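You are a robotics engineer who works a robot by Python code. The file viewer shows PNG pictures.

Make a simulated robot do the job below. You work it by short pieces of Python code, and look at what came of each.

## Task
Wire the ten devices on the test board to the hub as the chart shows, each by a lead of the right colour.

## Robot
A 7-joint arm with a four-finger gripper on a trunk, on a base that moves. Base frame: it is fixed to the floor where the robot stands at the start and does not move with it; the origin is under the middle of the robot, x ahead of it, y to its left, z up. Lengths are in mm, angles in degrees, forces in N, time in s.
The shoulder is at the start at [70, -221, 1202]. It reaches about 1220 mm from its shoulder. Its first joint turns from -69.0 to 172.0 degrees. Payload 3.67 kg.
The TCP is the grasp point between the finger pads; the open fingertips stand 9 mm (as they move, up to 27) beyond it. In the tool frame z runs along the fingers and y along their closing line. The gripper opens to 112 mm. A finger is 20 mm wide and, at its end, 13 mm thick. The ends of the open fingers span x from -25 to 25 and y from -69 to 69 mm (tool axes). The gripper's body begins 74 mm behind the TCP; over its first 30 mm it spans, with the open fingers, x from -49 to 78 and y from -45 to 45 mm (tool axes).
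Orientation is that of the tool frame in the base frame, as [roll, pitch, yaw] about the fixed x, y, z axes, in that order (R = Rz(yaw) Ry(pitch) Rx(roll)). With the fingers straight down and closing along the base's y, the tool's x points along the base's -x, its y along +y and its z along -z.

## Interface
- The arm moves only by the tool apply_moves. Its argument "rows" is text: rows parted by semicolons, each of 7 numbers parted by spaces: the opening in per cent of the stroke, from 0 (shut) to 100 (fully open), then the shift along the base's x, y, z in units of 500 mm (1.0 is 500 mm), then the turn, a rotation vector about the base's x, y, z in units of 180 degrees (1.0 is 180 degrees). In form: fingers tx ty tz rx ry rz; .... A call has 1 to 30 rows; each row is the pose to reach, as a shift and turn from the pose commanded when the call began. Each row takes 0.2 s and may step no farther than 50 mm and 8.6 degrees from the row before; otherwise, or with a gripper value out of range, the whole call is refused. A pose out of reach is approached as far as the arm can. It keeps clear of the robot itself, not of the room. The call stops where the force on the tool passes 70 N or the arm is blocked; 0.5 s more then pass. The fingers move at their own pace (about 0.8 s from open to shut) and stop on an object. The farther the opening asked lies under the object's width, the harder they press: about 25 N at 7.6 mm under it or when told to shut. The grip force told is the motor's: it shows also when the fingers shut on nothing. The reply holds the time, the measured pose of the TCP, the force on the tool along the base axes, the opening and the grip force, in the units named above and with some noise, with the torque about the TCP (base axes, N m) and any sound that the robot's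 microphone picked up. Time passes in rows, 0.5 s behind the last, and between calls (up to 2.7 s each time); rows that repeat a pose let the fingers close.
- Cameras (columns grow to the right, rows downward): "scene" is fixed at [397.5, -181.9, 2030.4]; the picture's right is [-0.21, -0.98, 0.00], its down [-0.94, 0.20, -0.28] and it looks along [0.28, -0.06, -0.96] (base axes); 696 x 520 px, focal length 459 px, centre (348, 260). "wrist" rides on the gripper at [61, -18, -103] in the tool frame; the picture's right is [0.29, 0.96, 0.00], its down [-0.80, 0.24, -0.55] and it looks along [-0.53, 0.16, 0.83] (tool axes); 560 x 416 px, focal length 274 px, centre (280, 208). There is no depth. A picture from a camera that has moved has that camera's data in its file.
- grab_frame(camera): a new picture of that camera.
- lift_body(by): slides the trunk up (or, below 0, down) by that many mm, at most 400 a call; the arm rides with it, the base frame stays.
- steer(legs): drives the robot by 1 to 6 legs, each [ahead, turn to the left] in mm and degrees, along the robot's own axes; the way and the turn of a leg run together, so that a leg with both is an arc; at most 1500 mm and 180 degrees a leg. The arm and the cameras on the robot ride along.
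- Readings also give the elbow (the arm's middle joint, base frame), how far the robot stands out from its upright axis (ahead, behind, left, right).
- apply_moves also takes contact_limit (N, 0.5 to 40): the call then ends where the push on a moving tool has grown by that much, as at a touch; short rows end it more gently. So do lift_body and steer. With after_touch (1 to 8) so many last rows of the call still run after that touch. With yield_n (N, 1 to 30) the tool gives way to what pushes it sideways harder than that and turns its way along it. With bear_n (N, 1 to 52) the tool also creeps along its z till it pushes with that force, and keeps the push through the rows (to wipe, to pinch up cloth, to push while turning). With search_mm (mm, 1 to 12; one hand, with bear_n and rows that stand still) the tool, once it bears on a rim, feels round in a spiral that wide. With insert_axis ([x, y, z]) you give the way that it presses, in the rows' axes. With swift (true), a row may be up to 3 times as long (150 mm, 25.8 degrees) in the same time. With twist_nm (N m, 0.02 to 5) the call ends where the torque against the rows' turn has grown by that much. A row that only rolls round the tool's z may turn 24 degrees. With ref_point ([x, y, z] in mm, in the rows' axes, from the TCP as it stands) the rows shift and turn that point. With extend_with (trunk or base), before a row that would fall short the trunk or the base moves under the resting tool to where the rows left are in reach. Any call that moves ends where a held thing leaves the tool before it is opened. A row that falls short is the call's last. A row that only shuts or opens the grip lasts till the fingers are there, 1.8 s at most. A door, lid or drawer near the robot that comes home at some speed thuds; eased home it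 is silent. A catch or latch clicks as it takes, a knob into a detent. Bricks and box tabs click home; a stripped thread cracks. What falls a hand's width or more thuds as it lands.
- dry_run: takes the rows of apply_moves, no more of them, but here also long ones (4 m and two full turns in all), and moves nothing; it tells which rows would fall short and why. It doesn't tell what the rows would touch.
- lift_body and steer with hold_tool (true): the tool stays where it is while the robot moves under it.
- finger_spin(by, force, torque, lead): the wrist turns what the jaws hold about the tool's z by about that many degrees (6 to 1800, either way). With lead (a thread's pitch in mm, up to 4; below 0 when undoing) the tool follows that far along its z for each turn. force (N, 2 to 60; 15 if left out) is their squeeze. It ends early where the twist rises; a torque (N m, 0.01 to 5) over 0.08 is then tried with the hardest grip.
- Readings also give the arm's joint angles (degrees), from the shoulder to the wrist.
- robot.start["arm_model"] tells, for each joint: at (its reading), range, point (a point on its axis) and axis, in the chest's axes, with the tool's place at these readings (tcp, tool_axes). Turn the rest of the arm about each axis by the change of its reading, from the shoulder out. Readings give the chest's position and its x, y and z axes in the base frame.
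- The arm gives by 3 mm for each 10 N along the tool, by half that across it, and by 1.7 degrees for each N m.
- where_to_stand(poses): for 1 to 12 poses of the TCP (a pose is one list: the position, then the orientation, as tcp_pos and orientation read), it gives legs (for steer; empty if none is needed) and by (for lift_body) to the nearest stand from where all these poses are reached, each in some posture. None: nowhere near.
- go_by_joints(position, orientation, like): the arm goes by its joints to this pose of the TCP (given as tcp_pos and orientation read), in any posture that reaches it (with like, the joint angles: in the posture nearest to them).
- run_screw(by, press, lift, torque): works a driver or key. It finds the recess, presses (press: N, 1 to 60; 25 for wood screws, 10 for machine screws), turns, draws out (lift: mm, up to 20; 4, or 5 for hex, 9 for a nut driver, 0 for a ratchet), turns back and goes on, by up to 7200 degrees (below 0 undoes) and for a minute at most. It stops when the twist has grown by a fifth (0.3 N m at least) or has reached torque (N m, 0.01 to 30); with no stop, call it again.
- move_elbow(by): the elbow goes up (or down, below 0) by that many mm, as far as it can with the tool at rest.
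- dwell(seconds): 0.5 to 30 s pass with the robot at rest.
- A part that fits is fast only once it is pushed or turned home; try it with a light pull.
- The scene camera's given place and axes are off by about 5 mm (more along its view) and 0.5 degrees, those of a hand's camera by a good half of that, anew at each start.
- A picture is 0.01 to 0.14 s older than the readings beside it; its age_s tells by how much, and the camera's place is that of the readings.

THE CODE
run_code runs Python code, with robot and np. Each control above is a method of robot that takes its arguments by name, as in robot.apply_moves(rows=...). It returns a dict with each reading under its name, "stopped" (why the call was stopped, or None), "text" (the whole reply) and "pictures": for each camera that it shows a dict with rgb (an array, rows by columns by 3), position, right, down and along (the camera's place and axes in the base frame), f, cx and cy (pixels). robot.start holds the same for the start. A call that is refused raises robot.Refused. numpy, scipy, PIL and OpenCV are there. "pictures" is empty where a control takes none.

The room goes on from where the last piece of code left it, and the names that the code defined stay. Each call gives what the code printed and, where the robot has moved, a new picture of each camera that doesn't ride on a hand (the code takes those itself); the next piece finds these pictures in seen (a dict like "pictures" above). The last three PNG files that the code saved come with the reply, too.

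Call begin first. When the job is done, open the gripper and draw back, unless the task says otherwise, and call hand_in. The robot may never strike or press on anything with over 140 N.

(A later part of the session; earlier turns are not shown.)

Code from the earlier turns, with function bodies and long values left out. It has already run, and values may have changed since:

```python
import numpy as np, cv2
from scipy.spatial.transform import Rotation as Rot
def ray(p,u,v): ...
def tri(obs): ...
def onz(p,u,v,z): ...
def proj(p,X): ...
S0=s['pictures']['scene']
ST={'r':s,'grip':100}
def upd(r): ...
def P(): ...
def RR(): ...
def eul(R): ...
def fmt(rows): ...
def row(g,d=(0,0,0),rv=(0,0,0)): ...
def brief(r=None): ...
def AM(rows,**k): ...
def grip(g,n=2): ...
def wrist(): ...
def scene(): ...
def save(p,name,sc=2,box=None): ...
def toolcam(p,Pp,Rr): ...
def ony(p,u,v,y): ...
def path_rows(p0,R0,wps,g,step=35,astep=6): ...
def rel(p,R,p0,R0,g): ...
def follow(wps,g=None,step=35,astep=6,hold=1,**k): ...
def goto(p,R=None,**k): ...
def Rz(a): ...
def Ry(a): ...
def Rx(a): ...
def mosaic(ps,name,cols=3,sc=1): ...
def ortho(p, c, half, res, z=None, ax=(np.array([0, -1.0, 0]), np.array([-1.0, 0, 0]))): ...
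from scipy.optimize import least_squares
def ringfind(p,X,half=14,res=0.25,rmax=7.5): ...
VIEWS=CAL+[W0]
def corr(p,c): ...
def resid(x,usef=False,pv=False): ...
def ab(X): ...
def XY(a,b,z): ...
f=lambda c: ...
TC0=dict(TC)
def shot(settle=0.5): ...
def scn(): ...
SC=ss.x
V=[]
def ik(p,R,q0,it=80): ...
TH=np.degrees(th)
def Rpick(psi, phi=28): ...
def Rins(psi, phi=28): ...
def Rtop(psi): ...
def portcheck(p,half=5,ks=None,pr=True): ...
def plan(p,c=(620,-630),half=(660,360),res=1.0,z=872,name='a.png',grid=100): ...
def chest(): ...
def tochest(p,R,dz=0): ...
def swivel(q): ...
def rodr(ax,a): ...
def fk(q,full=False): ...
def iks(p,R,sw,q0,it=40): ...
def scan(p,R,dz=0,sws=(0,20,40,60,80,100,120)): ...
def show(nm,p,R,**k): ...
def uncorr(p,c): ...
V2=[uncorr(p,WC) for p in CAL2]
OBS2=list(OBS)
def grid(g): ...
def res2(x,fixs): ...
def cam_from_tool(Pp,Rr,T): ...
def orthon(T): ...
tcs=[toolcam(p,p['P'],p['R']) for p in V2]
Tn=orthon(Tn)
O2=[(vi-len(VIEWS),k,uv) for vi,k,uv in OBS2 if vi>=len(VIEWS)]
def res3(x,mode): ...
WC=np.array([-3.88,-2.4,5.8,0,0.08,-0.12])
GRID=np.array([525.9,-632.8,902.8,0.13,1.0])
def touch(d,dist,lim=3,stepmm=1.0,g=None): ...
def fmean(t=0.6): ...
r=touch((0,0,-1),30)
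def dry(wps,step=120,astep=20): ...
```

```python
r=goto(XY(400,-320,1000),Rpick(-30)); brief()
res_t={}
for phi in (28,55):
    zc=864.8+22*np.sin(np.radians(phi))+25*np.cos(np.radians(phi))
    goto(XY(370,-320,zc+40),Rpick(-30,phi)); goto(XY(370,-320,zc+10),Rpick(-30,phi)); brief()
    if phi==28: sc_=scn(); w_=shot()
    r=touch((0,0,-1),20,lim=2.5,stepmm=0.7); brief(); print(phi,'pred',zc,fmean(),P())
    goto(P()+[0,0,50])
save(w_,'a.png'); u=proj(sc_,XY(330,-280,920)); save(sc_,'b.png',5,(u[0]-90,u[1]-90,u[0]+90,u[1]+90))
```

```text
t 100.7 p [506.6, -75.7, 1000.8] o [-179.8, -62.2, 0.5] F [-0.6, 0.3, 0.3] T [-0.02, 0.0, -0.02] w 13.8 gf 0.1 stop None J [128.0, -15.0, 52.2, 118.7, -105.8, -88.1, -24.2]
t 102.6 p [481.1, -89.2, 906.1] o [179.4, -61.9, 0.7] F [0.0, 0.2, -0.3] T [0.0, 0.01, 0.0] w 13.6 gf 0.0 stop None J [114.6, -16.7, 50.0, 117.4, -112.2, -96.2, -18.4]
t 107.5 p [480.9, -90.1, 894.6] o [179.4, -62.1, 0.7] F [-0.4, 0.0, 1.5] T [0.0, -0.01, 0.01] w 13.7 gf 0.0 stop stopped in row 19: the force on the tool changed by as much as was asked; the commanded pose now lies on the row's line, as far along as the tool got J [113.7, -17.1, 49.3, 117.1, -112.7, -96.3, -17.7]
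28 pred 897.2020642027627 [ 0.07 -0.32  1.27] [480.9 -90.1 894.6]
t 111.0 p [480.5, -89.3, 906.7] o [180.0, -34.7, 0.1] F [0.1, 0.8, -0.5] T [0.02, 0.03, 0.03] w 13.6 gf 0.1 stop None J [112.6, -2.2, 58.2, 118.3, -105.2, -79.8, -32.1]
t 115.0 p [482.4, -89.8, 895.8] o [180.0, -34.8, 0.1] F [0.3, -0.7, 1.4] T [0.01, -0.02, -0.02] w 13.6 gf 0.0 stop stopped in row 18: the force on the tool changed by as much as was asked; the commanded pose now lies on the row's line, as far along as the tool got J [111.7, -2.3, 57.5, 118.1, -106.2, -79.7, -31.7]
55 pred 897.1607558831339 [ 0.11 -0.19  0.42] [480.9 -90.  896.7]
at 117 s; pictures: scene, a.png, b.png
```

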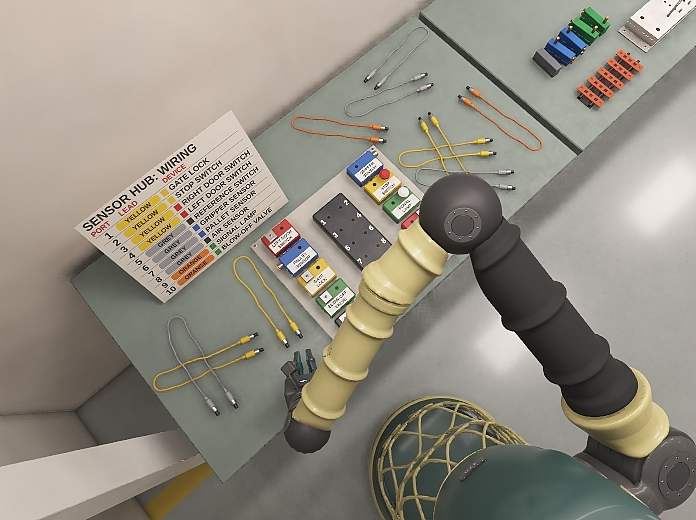

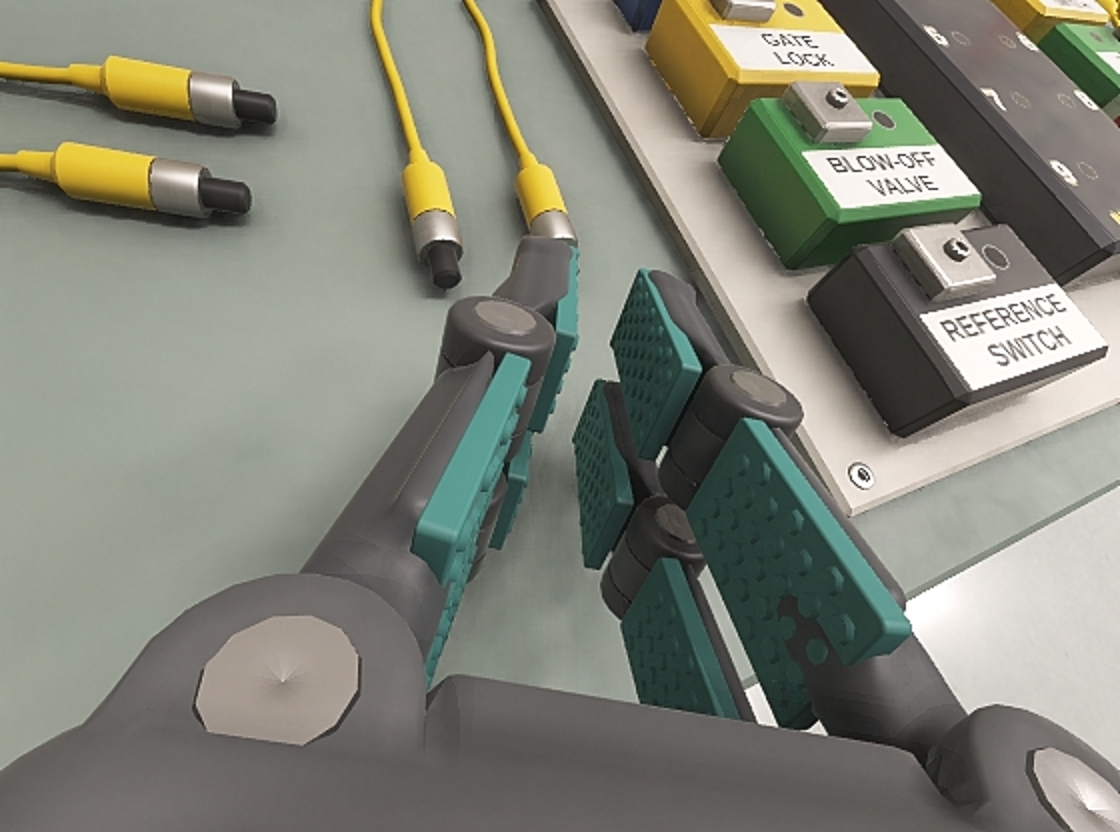

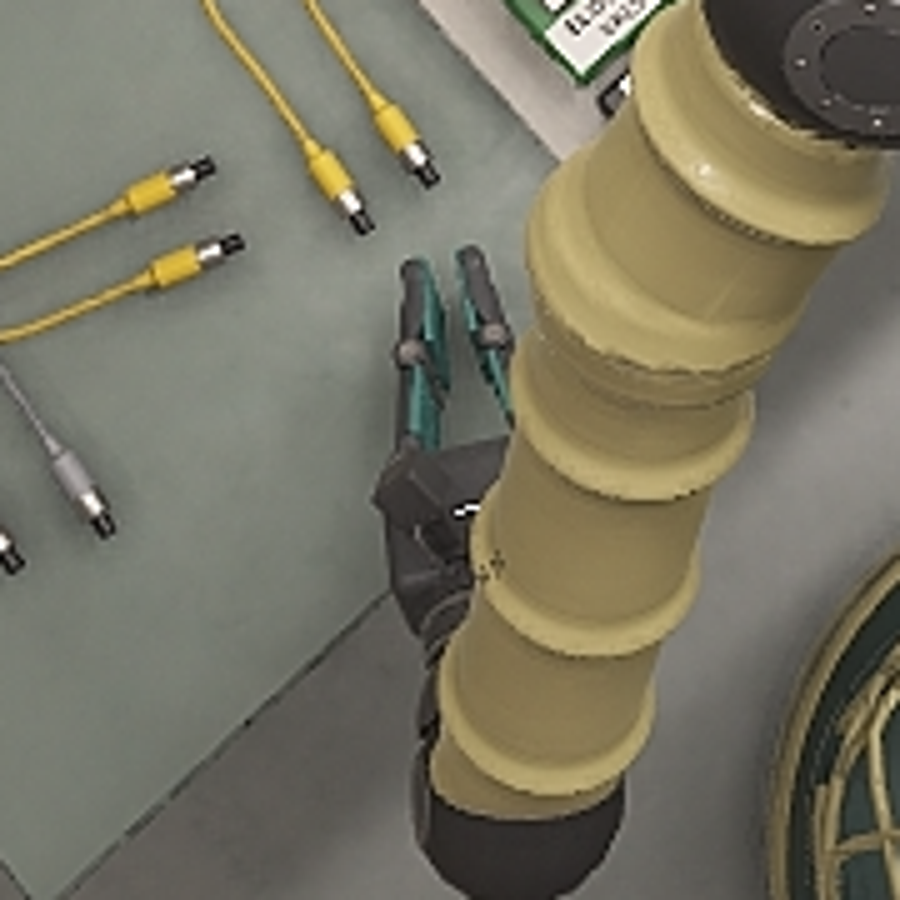

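```python
from scipy.optimize import minimize
DIM=dict(lb=24.,lr=12.,lp=12.,rb=7.,rp=4.2)
def cast(o,D,X,d,dim=None):
    # X: centre of body's rear face, d: unit direction to tip; returns labels 0 bg,1 body,2 ring,3 pin
    m=dim or DIM
    oc=o-X; s0=oc@d; ds=D@d; op=oc-s0*d; Dp=D-ds[...,None]*d
    A=(Dp*Dp).sum(-1)+1e-12;B=Dp@op; lab=np.zeros(A.shape,int);tb=np.full(A.shape,1e9)
    ds=np.where(np.abs(ds)<1e-9,1e-9,ds)
    L1=m['lb'];L2=L1+m['lr'];L3=L2+m['lp']
    for (sa,sb,rad,l) in ((-7.5,0,3.3,1),(0,1.2,m['rb']-.7,1),(1.2,L1,m['rb'],1),(L1,L2,m['rb'],2),(L2,L3-.8,m['rp'],3),(L3-.8,L3,m['rp']-.6,3)):
        disc=B*B-A*(op@op-rad*rad); sq=np.sqrt(np.maximum(disc,0))
        t1=(-B-sq)/A;t2=(-B+sq)/A; ta=(sa-s0)/ds;tc=(sb-s0)/ds
        tin=np.maximum(t1,np.minimum(ta,tc));tout=np.minimum(t2,np.maximum(ta,tc))
        hit=(disc>0)&(tin<tout)&(tin<tb)&(tin>0); lab[hit]=l;tb[hit]=tin[hit]
    return lab
class ROI:
    def __init__(s,p,X,d,margin=5,mask=None):
        s.p=p; s.o=np.array(p['position'])
        z=(X+d*24-s.o)@p['along']; pxmm=p['f']/z
        uv=proj(p,np.array([X-8*d,X+50*d])); m=(7+margin)*pxmm*1.3+1
        lo=np.maximum(uv.min(0)-m,0);hi=np.minimum(uv.max(0)+m,p['rgb'].shape[1::-1])
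        st=min(0.45*pxmm,0.6)
        U,Vv=np.meshgrid(np.arange(lo[0],hi[0],st),np.arange(lo[1],hi[1],st))
        D=p['along']+((U-p['cx'])/p['f'])[...,None]*p['right']+((Vv-p['cy'])/p['f'])[...,None]*p['down']
        I=cv2.remap(p['rgb'],(U-.5).astype(np.float32),(Vv-.5).astype(np.float32),cv2.INTER_LINEAR)
        big=dict(DIM);big.update(rb=7+margin,rp=4+margin,lp=12+margin*2)
        sel=cast(s.o,D,X-d*margin,d,big)>0
        if mask is not None: sel&=~mask[Vv.astype(int),U.astype(int)]
        lab=cv2.cvtColor(I,cv2.COLOR_RGB2LAB).astype(float)*np.array([1,3,3.])
        s.D=D[sel];s.I=lab[sel];s.I-=s.I.mean(0);s.tot=(s.I**2).sum()
    def cost(s,X,d,dim=None):
        lab=cast(s.o,s.D,X,d,dim); n=np.bincount(lab,minlength=4)+1e-6
        S=np.array([np.bincount(lab,s.I[:,c],4) for c in range(3)])
        return 1-((S**2).sum(0)/n).sum()/s.tot
def dirv(psi,el=0): return Rz(TH+psi)@np.array([np.cos(np.radians(el)),0,np.sin(np.radians(el))])
def draw(p,X,d,sc=5,pad=25,im=None):
    uv=proj(p,X+d*22); z=(X+d*22-p['position'])@p['along']; h=int(45*p['f']/z)
    U,Vv=np.meshgrid(uv[0]+np.linspace(-h,h,400),uv[1]+np.linspace(-h,h,400))
    I=cv2.remap(p['rgb'],(U-.5).astype(np.float32),(Vv-.5).astype(np.float32),cv2.INTER_CUBIC)
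    D=p['along']+((U-p['cx'])/p['f'])[...,None]*p['right']+((Vv-p['cy'])/p['f'])[...,None]*p['down']
    lab=cast(np.array(p['position']),D,X,d)
    e=(lab!=np.roll(lab,1,0))|(lab!=np.roll(lab,1,1)); I[e]=(255,0,255); return I
def nm(f,x0,st,it=400):
    x0=np.array(x0,float);sim=np.vstack([x0,x0+np.diag(st)])
    r=minimize(f,x0,method='Nelder-Mead',options=dict(initial_simplex=sim,maxfev=it,xatol=0.03,fatol=1e-5)); return r.x,r.fun
Vs=[corr(uncorr(v,np.array([-3.84,-2.26,4.6,0,0.08,-0.03])),WC) for v in V]+[w_]
for X0,psi0 in ((np.array([581,-31,869.]),174),(np.array([557,60,869.]),-104),(np.array([596,66,869.]),-104)):
    if psi0<0:
        X0=ony  # placeholder
        continue
    x=np.r_[X0,psi0,0]
    for it in range(2):
        rois=[ROI(v,x[:3],dirv(x[3],x[4])) for v in Vs]
        x,c=nm(lambda x:sum(r.cost(x[:3],dirv(x[3],x[4])) for r in rois),x,[2,2,2,4,3]); print(x,c)
    ks=list(DIM)
    y,c=nm(lambda y:sum(r.cost(y[:3],dirv(y[3],y[4]),dict(zip(ks,y[5:]))) for r in rois),np.r_[x,[DIM[k] for k in ks]],[1,1,1,1,1,1,1,1,.4,.3],1500); print(y,c)
    mosaic([draw(v,x[:3],dirv(x[3],x[4])) for v in Vs],'a.png',3,1.3)
```

```text
[582.41 -31.41 866.62 173.14  -0.59] 0.8034648419383386
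[582.54 -31.28 866.99 173.48  -2.16] 0.8014326211230355
[582.67 -31.26 867.12 173.38  -2.39  24.4   11.52  11.78   6.82   4.78] 0.7815966078603273
at 117 s; pictures: a.png
```

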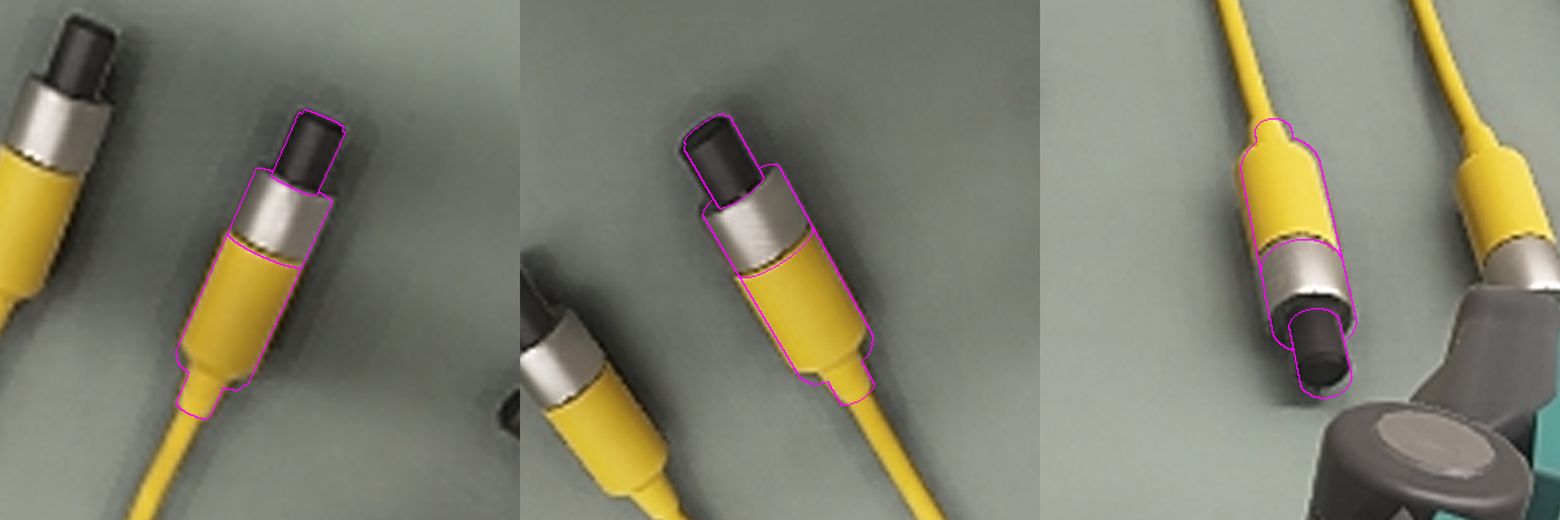

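```python
ZT=860.3; ZP=867.3; ZTIP=26.5
DIM.update(lb=24.2,lr=11.8,lp=12.,rb=7.,rp=4.3)
ST['cp']=P();ST['cR']=RR()
def slerpR(A,B,t): return Rot.from_rotvec(Rot.from_matrix(B@A.T).as_rotvec()*t).as_matrix()@A
def sync(al=1.0):
    ST['cp']=ST['cp']+al*(P()-ST['cp']); ST['cR']=slerpR(ST['cR'],RR(),al)
def AM(rows,blend=0.25,**k):
    r=upd(robot.apply_moves(rows=fmt(rows),**k))
    if r['stopped'] or any(x in k for x in('bear_n','yield_n','search_mm')): sync()
    else:
        l=np.array(rows[-1],float)
        ST['cp']=ST['cp']+l[1:4]*500; ST['cR']=Rot.from_rotvec(l[4:7]*180,degrees=True).as_matrix()@ST['cR']
        e=np.linalg.norm(P()-ST['cp'])
        r['err']=e
        if e>6: sync()
        elif np.abs(l[1:4]).max()*500>8: sync(blend)
    for ln in r['text'].split('\n'):
        if any(w in ln.lower() for w in('sound','heard','click','thud')): print('  >>',ln)
    return r
def follow(wps,g=None,step=35,astep=6,hold=1,**k):
    g=ST['grip'] if g is None else g; ST['grip']=g
    poses=path_rows(ST['cp'],ST['cR'],wps,g,step,astep); poses+= [poses[-1]]*hold
    while poses:
        ch=poses[:26];poses=poses[26:]
        if len(poses)<=4: ch+=poses;poses=[]
        r=AM([rel(p,R,ST['cp'],ST['cR'],g) for p,R in ch],**k)
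        if r['stopped']: print('STOPPED',r['stopped']); return r
        if r['err']>8: print('FELL SHORT',r['err'], r['text']); r['stopped']='short'; return r
    return r
def goto(p,R=None,**k):
    return follow([(p,ST['cR'] if R is None else R)],**k)
class Halt(Exception): pass
def must(r):
    if r['stopped']: brief(r); raise Halt(r['stopped'])
    return r
def go(*wps,**k):
    t=dry(list(wps))
    if 'every row is in reach' not in t: raise Halt(t)
    return must(follow(list(wps),**k))
def brief(r=None):
    r=r or ST['r']
    print('t%.0f'%r['time_s'],'ab',np.round(ab(np.array(r['tcp_pos'])),1),'F',r['force'],'w',r['gripper_width'],'gf',r['gripper_force'],'J',np.round(r['joint angles']).astype(int),'ez',round(r['elbow'][2]),r['stopped'] or '')
def G(w): return w/1.12
def fingermask(p):
    hsv=cv2.cvtColor(p['rgb'],cv2.COLOR_RGB2HSV)
    m=(hsv[...,0]>70)&(hsv[...,0]<100)&(hsv[...,1]>95)
    return cv2.dilate(m.astype(np.uint8),np.ones((3,3)))>0
def locate(ps,a,b,psi,z=None,rng=8,arng=20,free=False,name='loc.png'):
    # a,b: centre of the plug's rear face
    if isinstance(ps,dict): ps=[ps]
    z=ZP if z is None else z
    X=lambda x: XY(x[0],x[1],z)
    x=np.array([a,b,psi],float)
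    if rng:
        rois=[ROI(p,X(x),dirv(psi),margin=rng+5) for p in ps]
        for r in rois:
            r.D=r.D[::5];r.I=r.I[::5];r.tot=(r.I**2).sum()
        mid=X(x)+24*dirv(psi);best=(9,None)
        for da in np.linspace(-rng,rng,int(rng/2)+1):
            for db in np.linspace(-rng,rng,int(rng/2)+1):
                for dp in np.linspace(-arng,arng,int(arng/5)+1):
                    d=dirv(psi+dp);X0=mid+XY(da,db,0)-24*d
                    c=sum(r.cost(X0,d) for r in rois)
                    if c<best[0]: best=(c,np.r_[ab(X0)[:2],psi+dp])
        x=best[1]
    for it in range(2):
        rois=[ROI(p,X(x),dirv(x[2]),margin=4,mask=fingermask(p)) for p in ps]
        x,c=nm(lambda x:sum(r.cost(X(x),dirv(x[2])) for r in rois),x,[1.5,1.5,3],150)
    el=0
    if free:
        y,c=nm(lambda y:sum(r.cost(XY(*y[:3]),dirv(y[3],y[4])) for r in rois),[x[0],x[1],z,x[2],0],[1,1,2,2,3],400)
        x=y[[0,1,3]];z=y[2];el=y[4]
    print('plug a,b,psi',np.round(x,1),'z',round(z,1),'el',round(el,1),'cost',round(c/len(ps),2))
    ims=[draw(p,X(x),dirv(x[2],el)) for p in ps]
    if name: mosaic(ims,name,len(ims),1)
    return x if not free else np.r_[x,z,el]
S1=corr(S0,SC)
go((XY(450,-340,1020),Rpick(-30,55)),g=G(30))
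go((XY(450,-350,960),Rtop(0)),g=G(30)); brief()
p1=shot(); x=locate(p1,484,-360,178)
save(p1,'a.png',1.5)
```

```text
t124 ab [ 450.8 -349.8  961. ] F [0.0, 0.2, 0.7] w 30.0 gf 0.1 J [111  14  64 105 -74 -66  79] ez 1372 
plug a,b,psi [ 509.1 -343.8  192.4] z 867.3 el 0 cost 0.54
at 124 s; pictures: scene, loc.png, a.png
```

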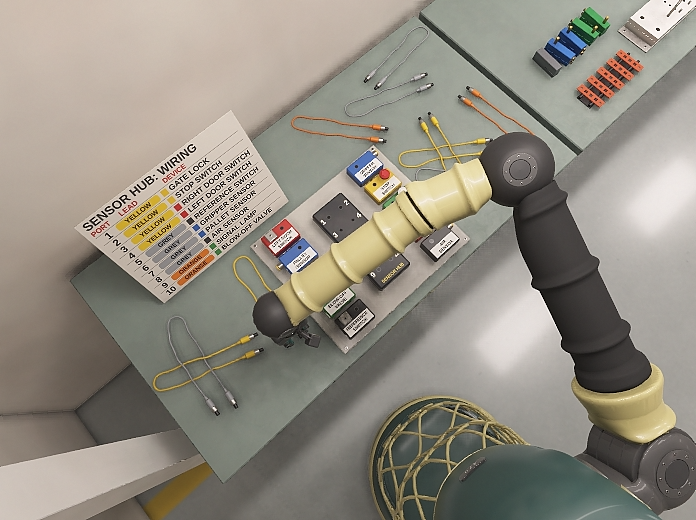

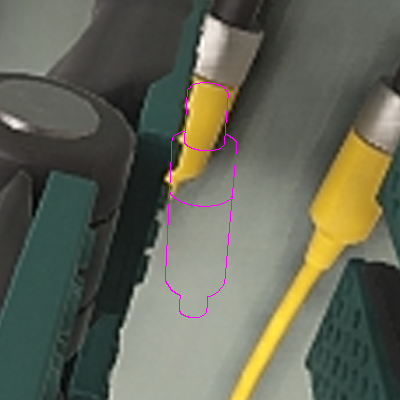

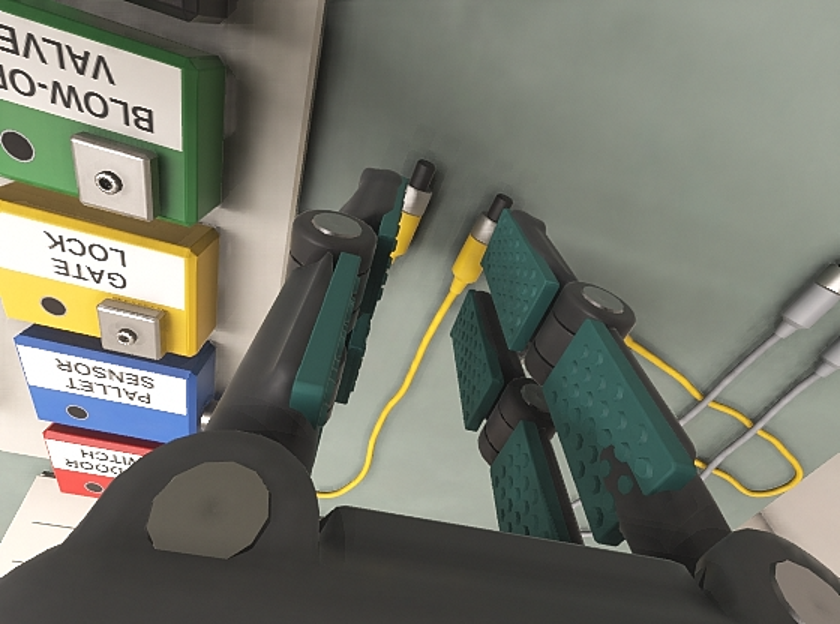

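```python
def _cost(s,X,d,dim=None):
    lab=cast(s.o,s.D,X,d,dim); n=np.bincount(lab,minlength=4)+1e-6
    S=np.array([np.bincount(lab,s.I[:,c],4) for c in range(3)])
    c=1-((S**2).sum(0)/n).sum()/s.tot
    m=S/n
    if n[3]>3: c+=max(0,m[0,3]-m[0,0]+35)/60+max(0,m[0,3]-m[0,1]+35)/100
    else: c+=0.3
    return c
ROI.cost=_cost
def elbow_to(sw=40):
    s_,E=swivel(ST['r']['joint angles'])
    q,e=iks(*fk(ST['r']['joint angles']),sw,ST['r']['joint angles'])
    dz=swivel(q)[1][2]-E[2]
    if abs(s_-sw)>8 and abs(dz)>10:
        upd(robot.move_elbow(by=float(dz)))
        if np.linalg.norm(P()-ST['cp'])>2.5: sync()
    print('swivel %.0f -> %.0f'%(s_,swivel(ST['r']['joint angles'])[0]))
elbow_to(40)
grip(100)
p1=shot(); xa=locate(p1,484,-360,178,name='a.png'); xb=locate(p1,488,-319,174,name='b.png')
```

```text
swivel 61 -> 42
plug a,b,psi [ 482.4 -360.1  173.8] z 867.3 el 0 cost 0.26
plug a,b,psi [ 486.3 -319.7  173.8] z 867.3 el 0 cost 0.24
at 127 s; pictures: scene, a.png, b.png
```

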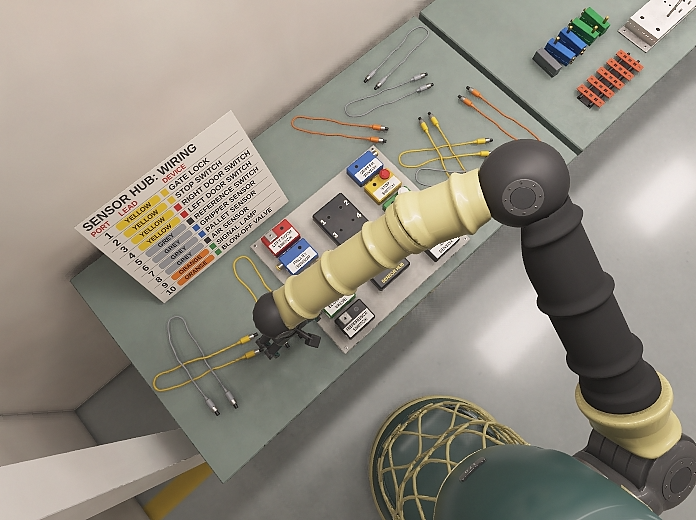

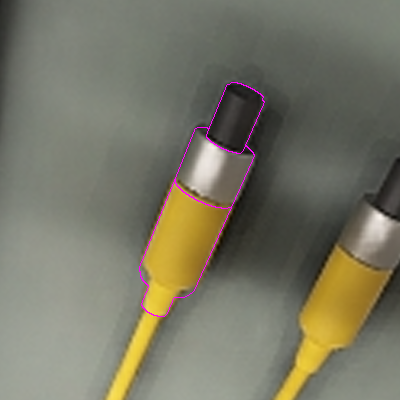

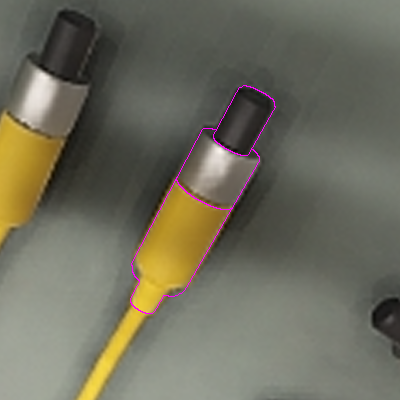

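```python
def wrap(a): return (a+180)%360-180
def topgrab(x,y,z=None,w=28,sc=18,squeeze=6):
    z=ZP if z is None else z
    X=XY(x[0],x[1],z)+sc*dirv(x[2]); zt=z-7+ZTIP+1.5
    go((np.r_[X[:2],zt+45],Rtop(y)),g=G(w))
    must(goto(np.r_[X[:2],zt+12],hold=0))
    r=goto(np.r_[X[:2],zt],step=4,contact_limit=5)
    r=grip(G(14-squeeze),3); brief(); return r
topgrab(xa,xa[2]-180)
p2=shot()
goto(ST['cp']+[0,0,100],step=20); brief()
p3=shot()
mosaic([p2,p3],'a.png',2,1.5)
def scrop(name='s.png',c=(520,-500),half=(330,260),res=0.7,p=None):
    p=p or scn(); plan(p,c,half,res,name=name); return p
scrop(c=(520,-330),half=(260,260));
```

```text
t131 ab [ 464.5 -357.9  887.4] F [-1.1, 0.3, 0.1] w 15.4 gf 19.9 J [119   4  44 103 -62 -46  78] ez 1433 
t133 ab [ 466.  -358.2  989.3] F [0.1, 0.1, -0.7] w 15.4 gf 19.5 J [125   8  49 104 -57 -53  75] ez 1480
at 133 s; pictures: scene, a.png, s.png
```

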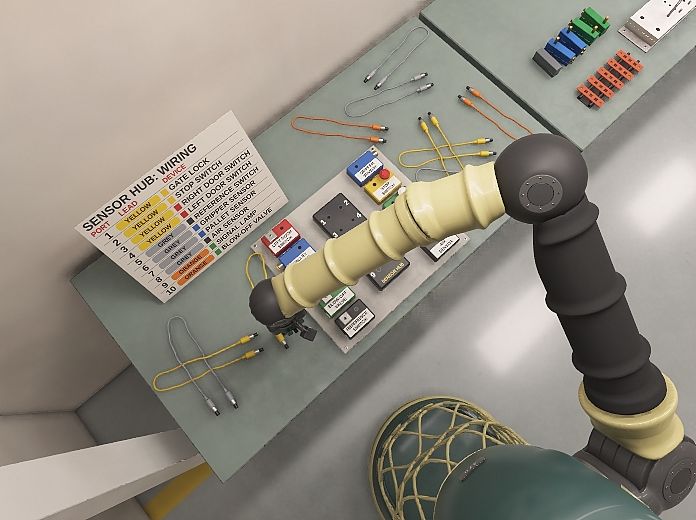

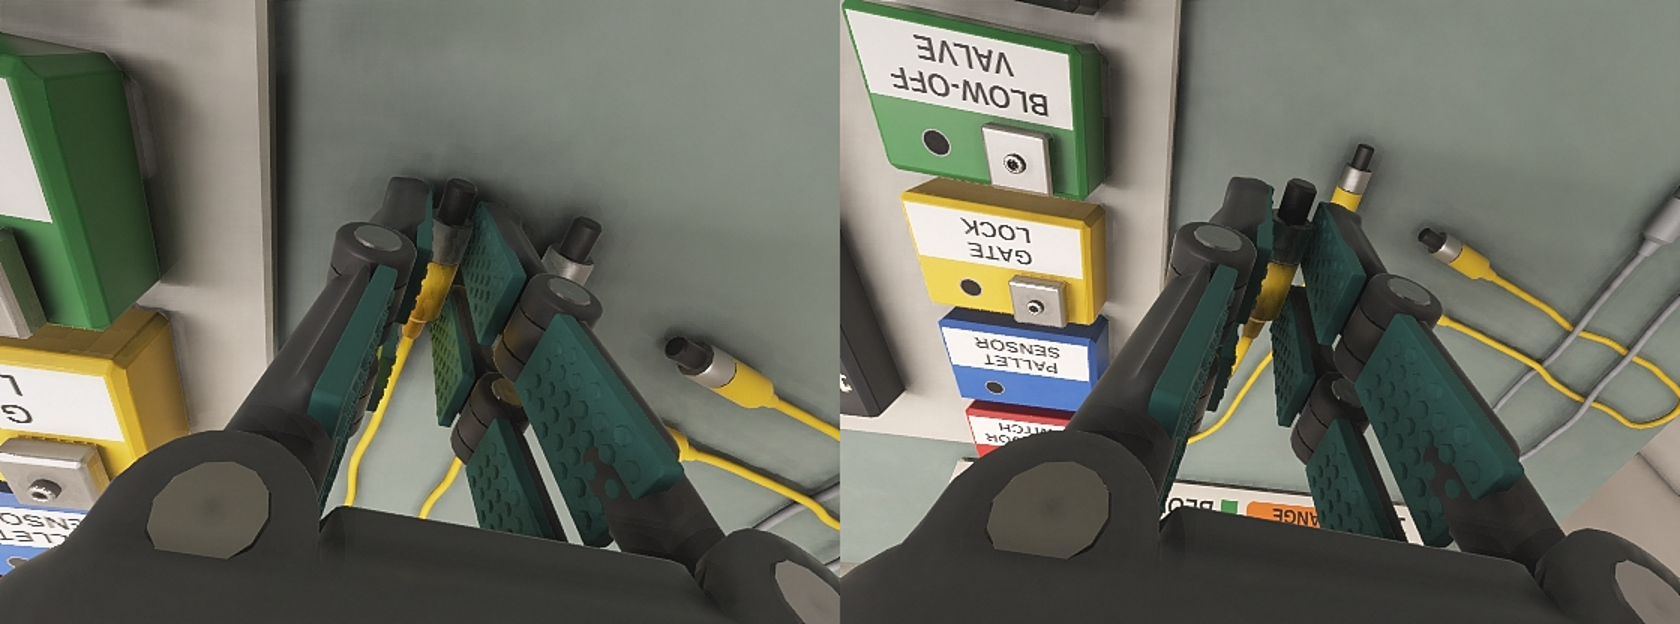

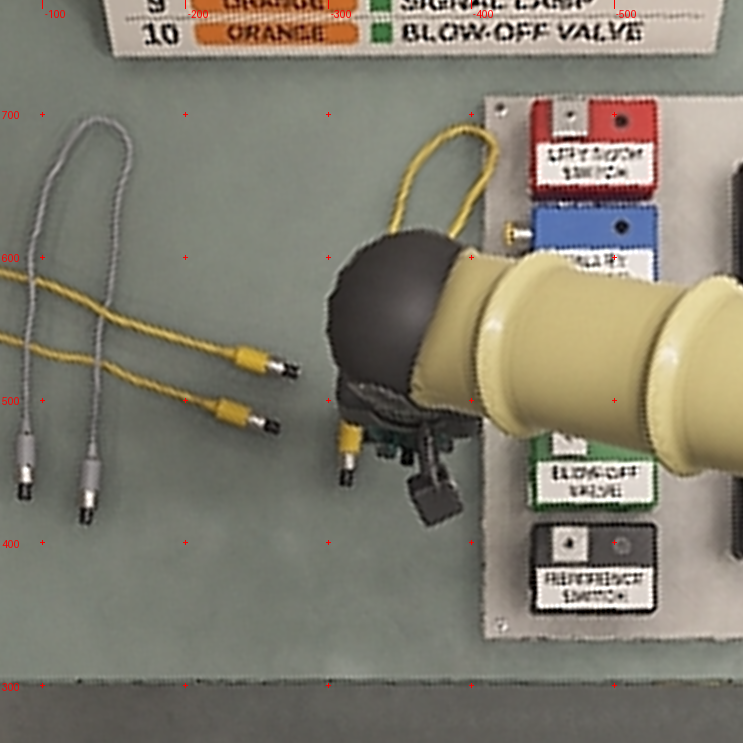

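```python
ims=[]
for z in (1100,1220,1340):
    go((XY(470,-350,z),ST['cR']),step=20); brief()
    p=scn(); u=proj(p,XY(520,-350,1000)); ims.append(p['rgb'][int(u[1])-90:int(u[1])+90,int(u[0])-100:int(u[0])+100])
mosaic(ims,'a.png',3,3); save(shot(),'b.png',2); print(fmean(2))
```

```text
t135 ab [ 469.6 -348.1 1099.7] F [0.7, 0.6, -0.2] w 14.8 gf 19.6 J [131  10  54 101 -50 -62  71] ez 1524 
t138 ab [ 471.7 -349.9 1221. ] F [0.0, -0.8, -0.1] w 14.8 gf 19.3 J [136  12  59  96 -44 -72  67] ez 1562 
t140 ab [ 469.9 -348.6 1340.5] F [-0.5, 0.2, -0.4] w 14.8 gf 19.2 J [141  12  63  88 -39 -83  64] ez 1591 
[ 0.01 -0.01 -0.35]
at 145 s; pictures: scene, a.png, b.png
```

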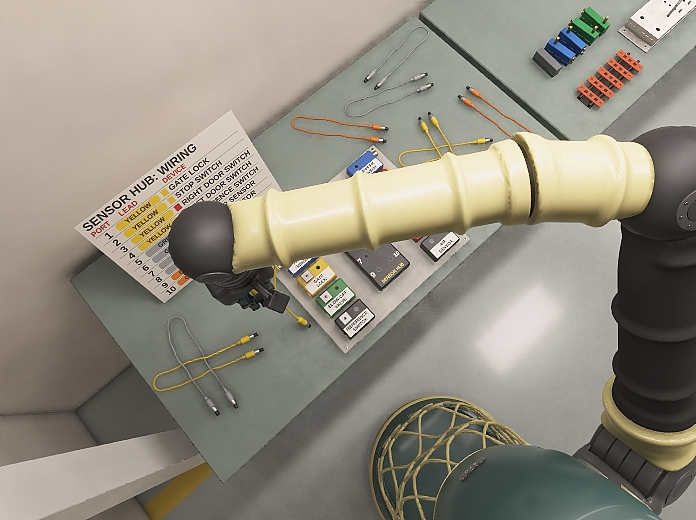

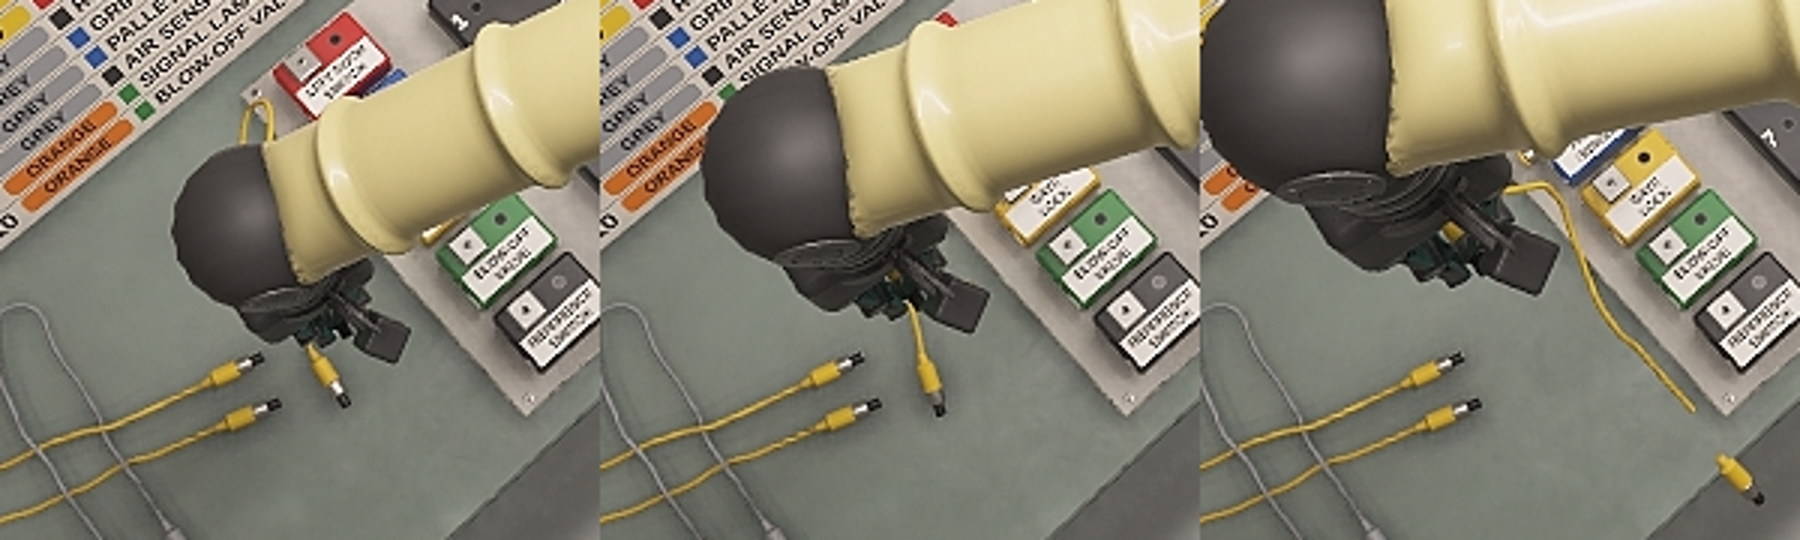

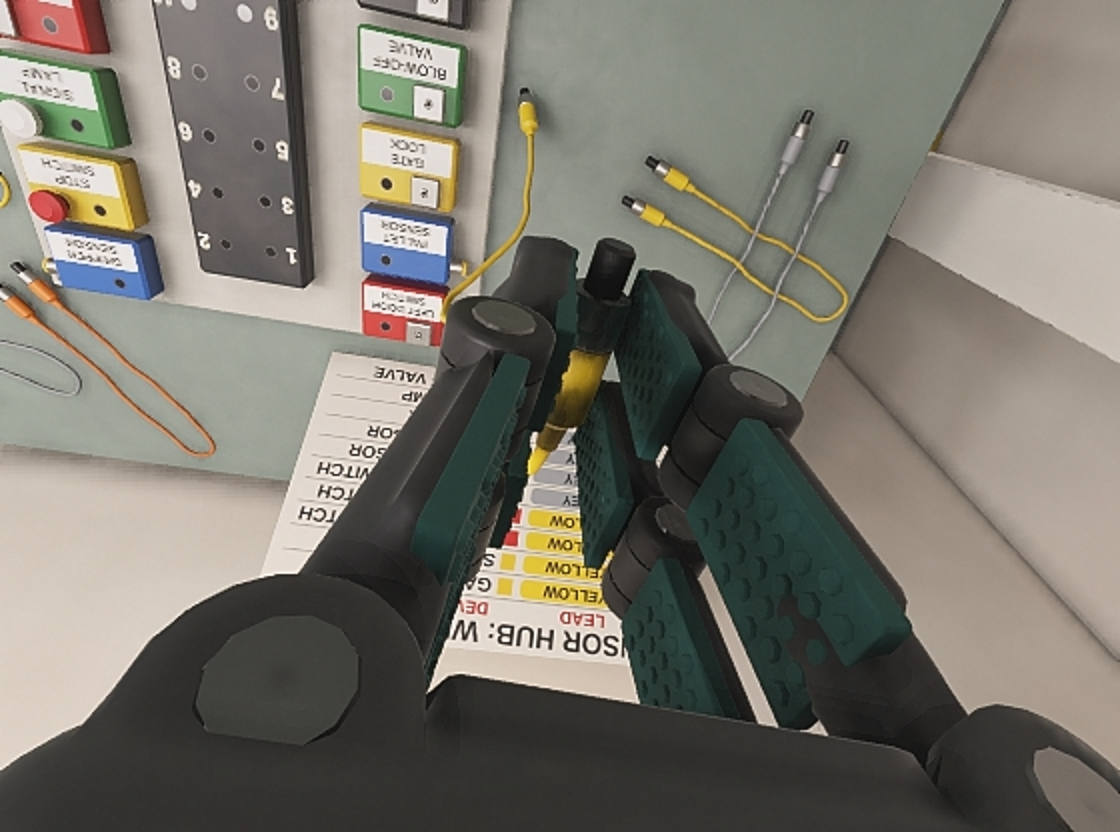

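```python
pw=shot(); psn=scn()
save(pw,'b.png',2)
u=proj(psn,XY(500,-380,1000)); save(psn,'a.png',6,(u[0]-70,u[1]-70,u[0]+70,u[1]+70)); print(u-70)
```

```text
[216.45 232.83]
at 145 s; pictures: scene, b.png, a.png
```

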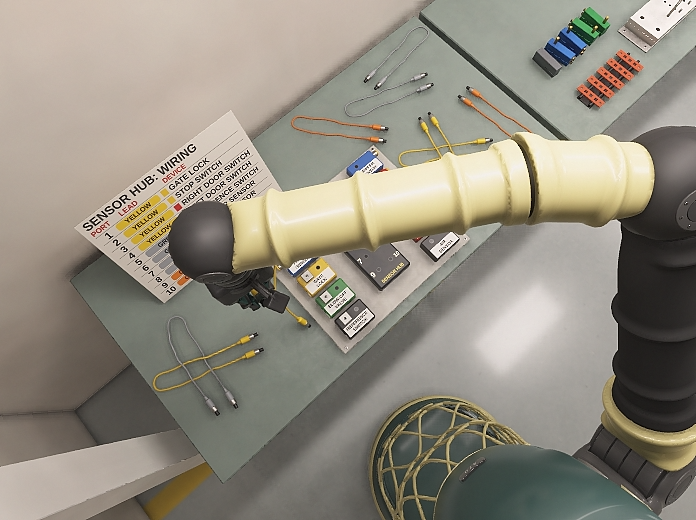

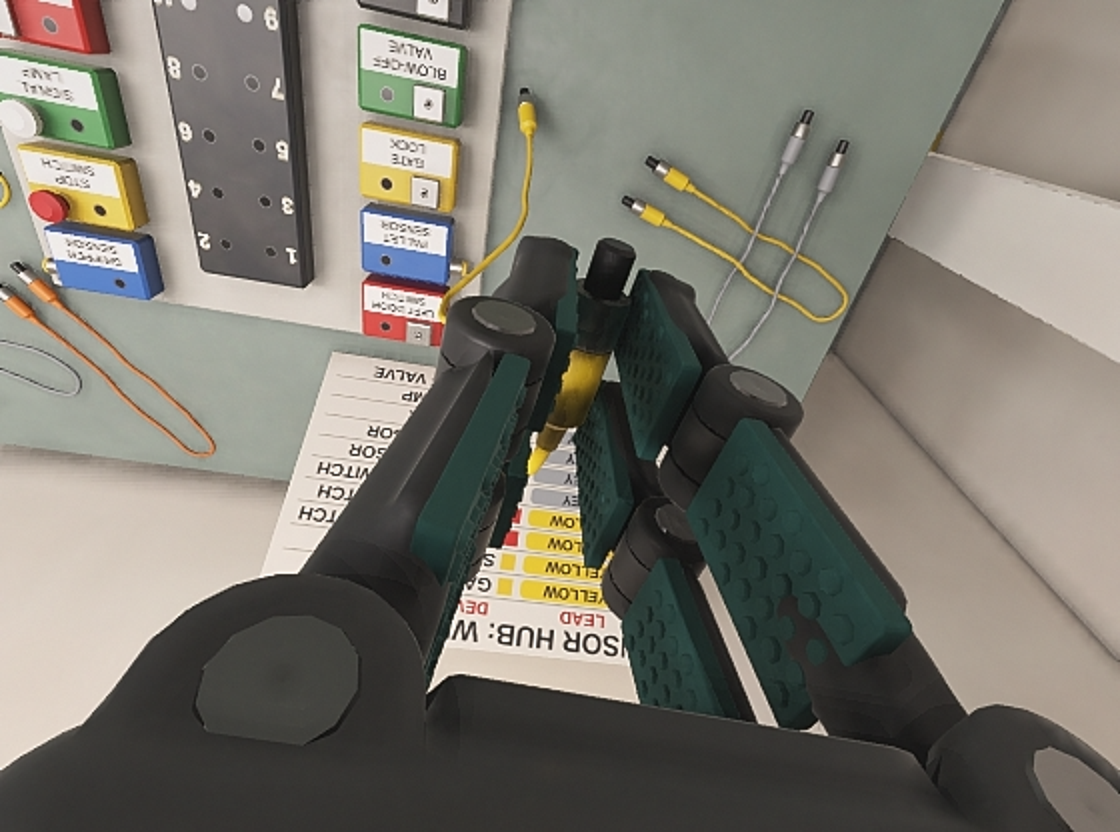

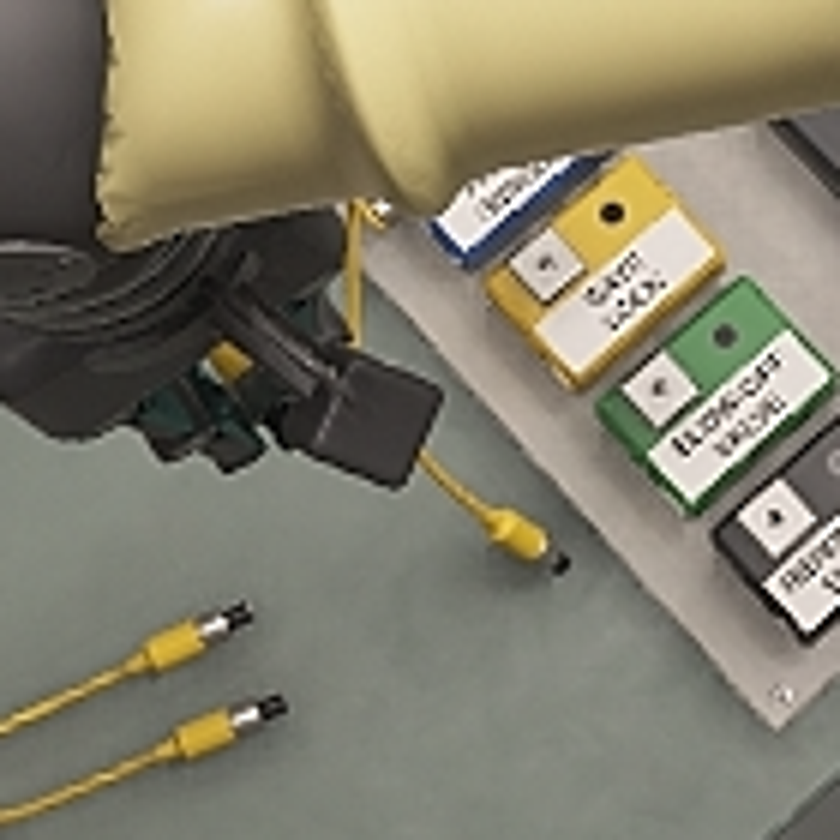

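```python
X,e=tri([(psn,309.3,325.8),(pw,262,46)]); print(ab(X),e)
X,e=tri([(psn,216+495/6,232+518/6),(pw,265,67)]); print(ab(X),e)
go((XY(480,-330,1380),ST['cR']),step=20)
go((XY(520,-325,1380),Rtop(75)),(XY(570,-320,1380),Rtop(158)),astep=4,step=15); brief()
upd(robot.dwell(seconds=3))
pw=shot(); save(pw,'b.png',2)
```

```text
[ 441.59 -387.23  902.42] [np.float64(0.04030660450175361), np.float64(0.040306604501700594)]
[ 469.96 -378.04  920.5 ] [np.float64(1.0928594265828564), np.float64(1.0928594265828095)]
t156 ab [ 570.6 -319.7 1379.8] F [-0.1, 0.2, -1.1] w 15.3 gf 19.5 J [ 124    6   84   65  -58 -102 -101] ez 1488
at 160 s; pictures: scene, b.png
```

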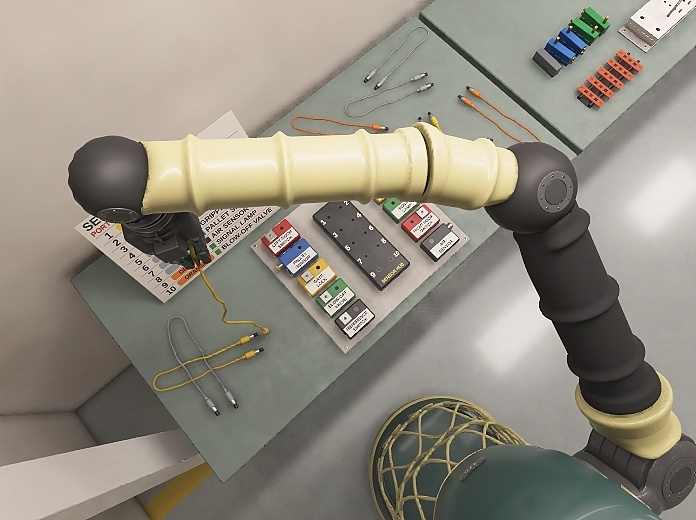

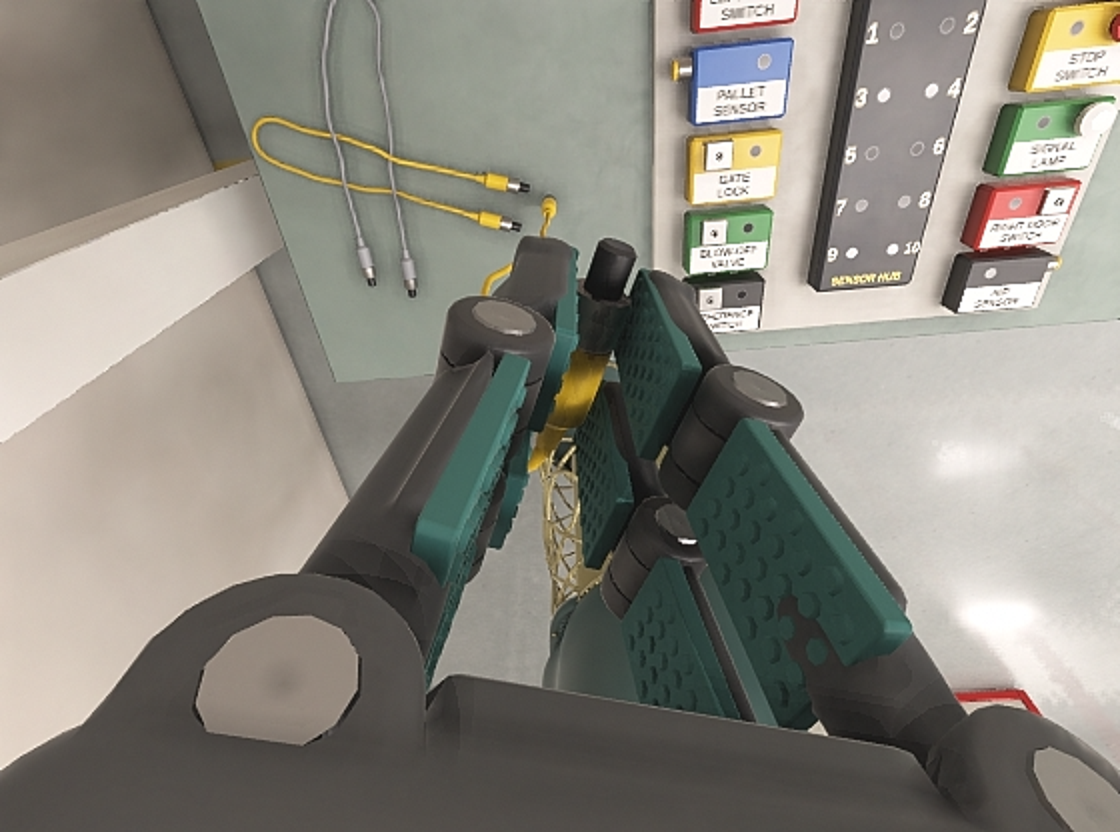

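```python
R=ST['cR']
go((XY(595,-390,1375),R),step=12); upd(robot.dwell(seconds=2))
go((XY(595,-390,1345),R),(XY(465,-340,1215),R),step=10); brief()
s1=scrop('a.png',c=(520,-330),half=(260,260))
go((XY(465,-310,1165),R),(XY(545,-320,1070),R),(XY(620,-360,970),R),(XY(620,-360,905),R),step=15)
r=goto(XY(620,-360,889),step=3,contact_limit=3); brief()
grip(G(30)); go((ST['cp']+[0,0,70],R)); grip(100)
go((XY(590,-350,1000),R))
pw=shot(); save(pw,'b.png',2)
```

```text
t171 ab [ 464.1 -341.  1213.5] F [-0.5, -0.1, 0.7] w 14.6 gf 19.8 J [120  17  80  97 -62 -86 -85] ez 1446 
t180 ab [ 618.8 -361.4  889.1] F [-0.6, -0.4, -0.5] w 14.6 gf 19.5 J [ 98  11  66  78 -77 -70 -98] ez 1262
at 184 s; pictures: scene, a.png, b.png
```

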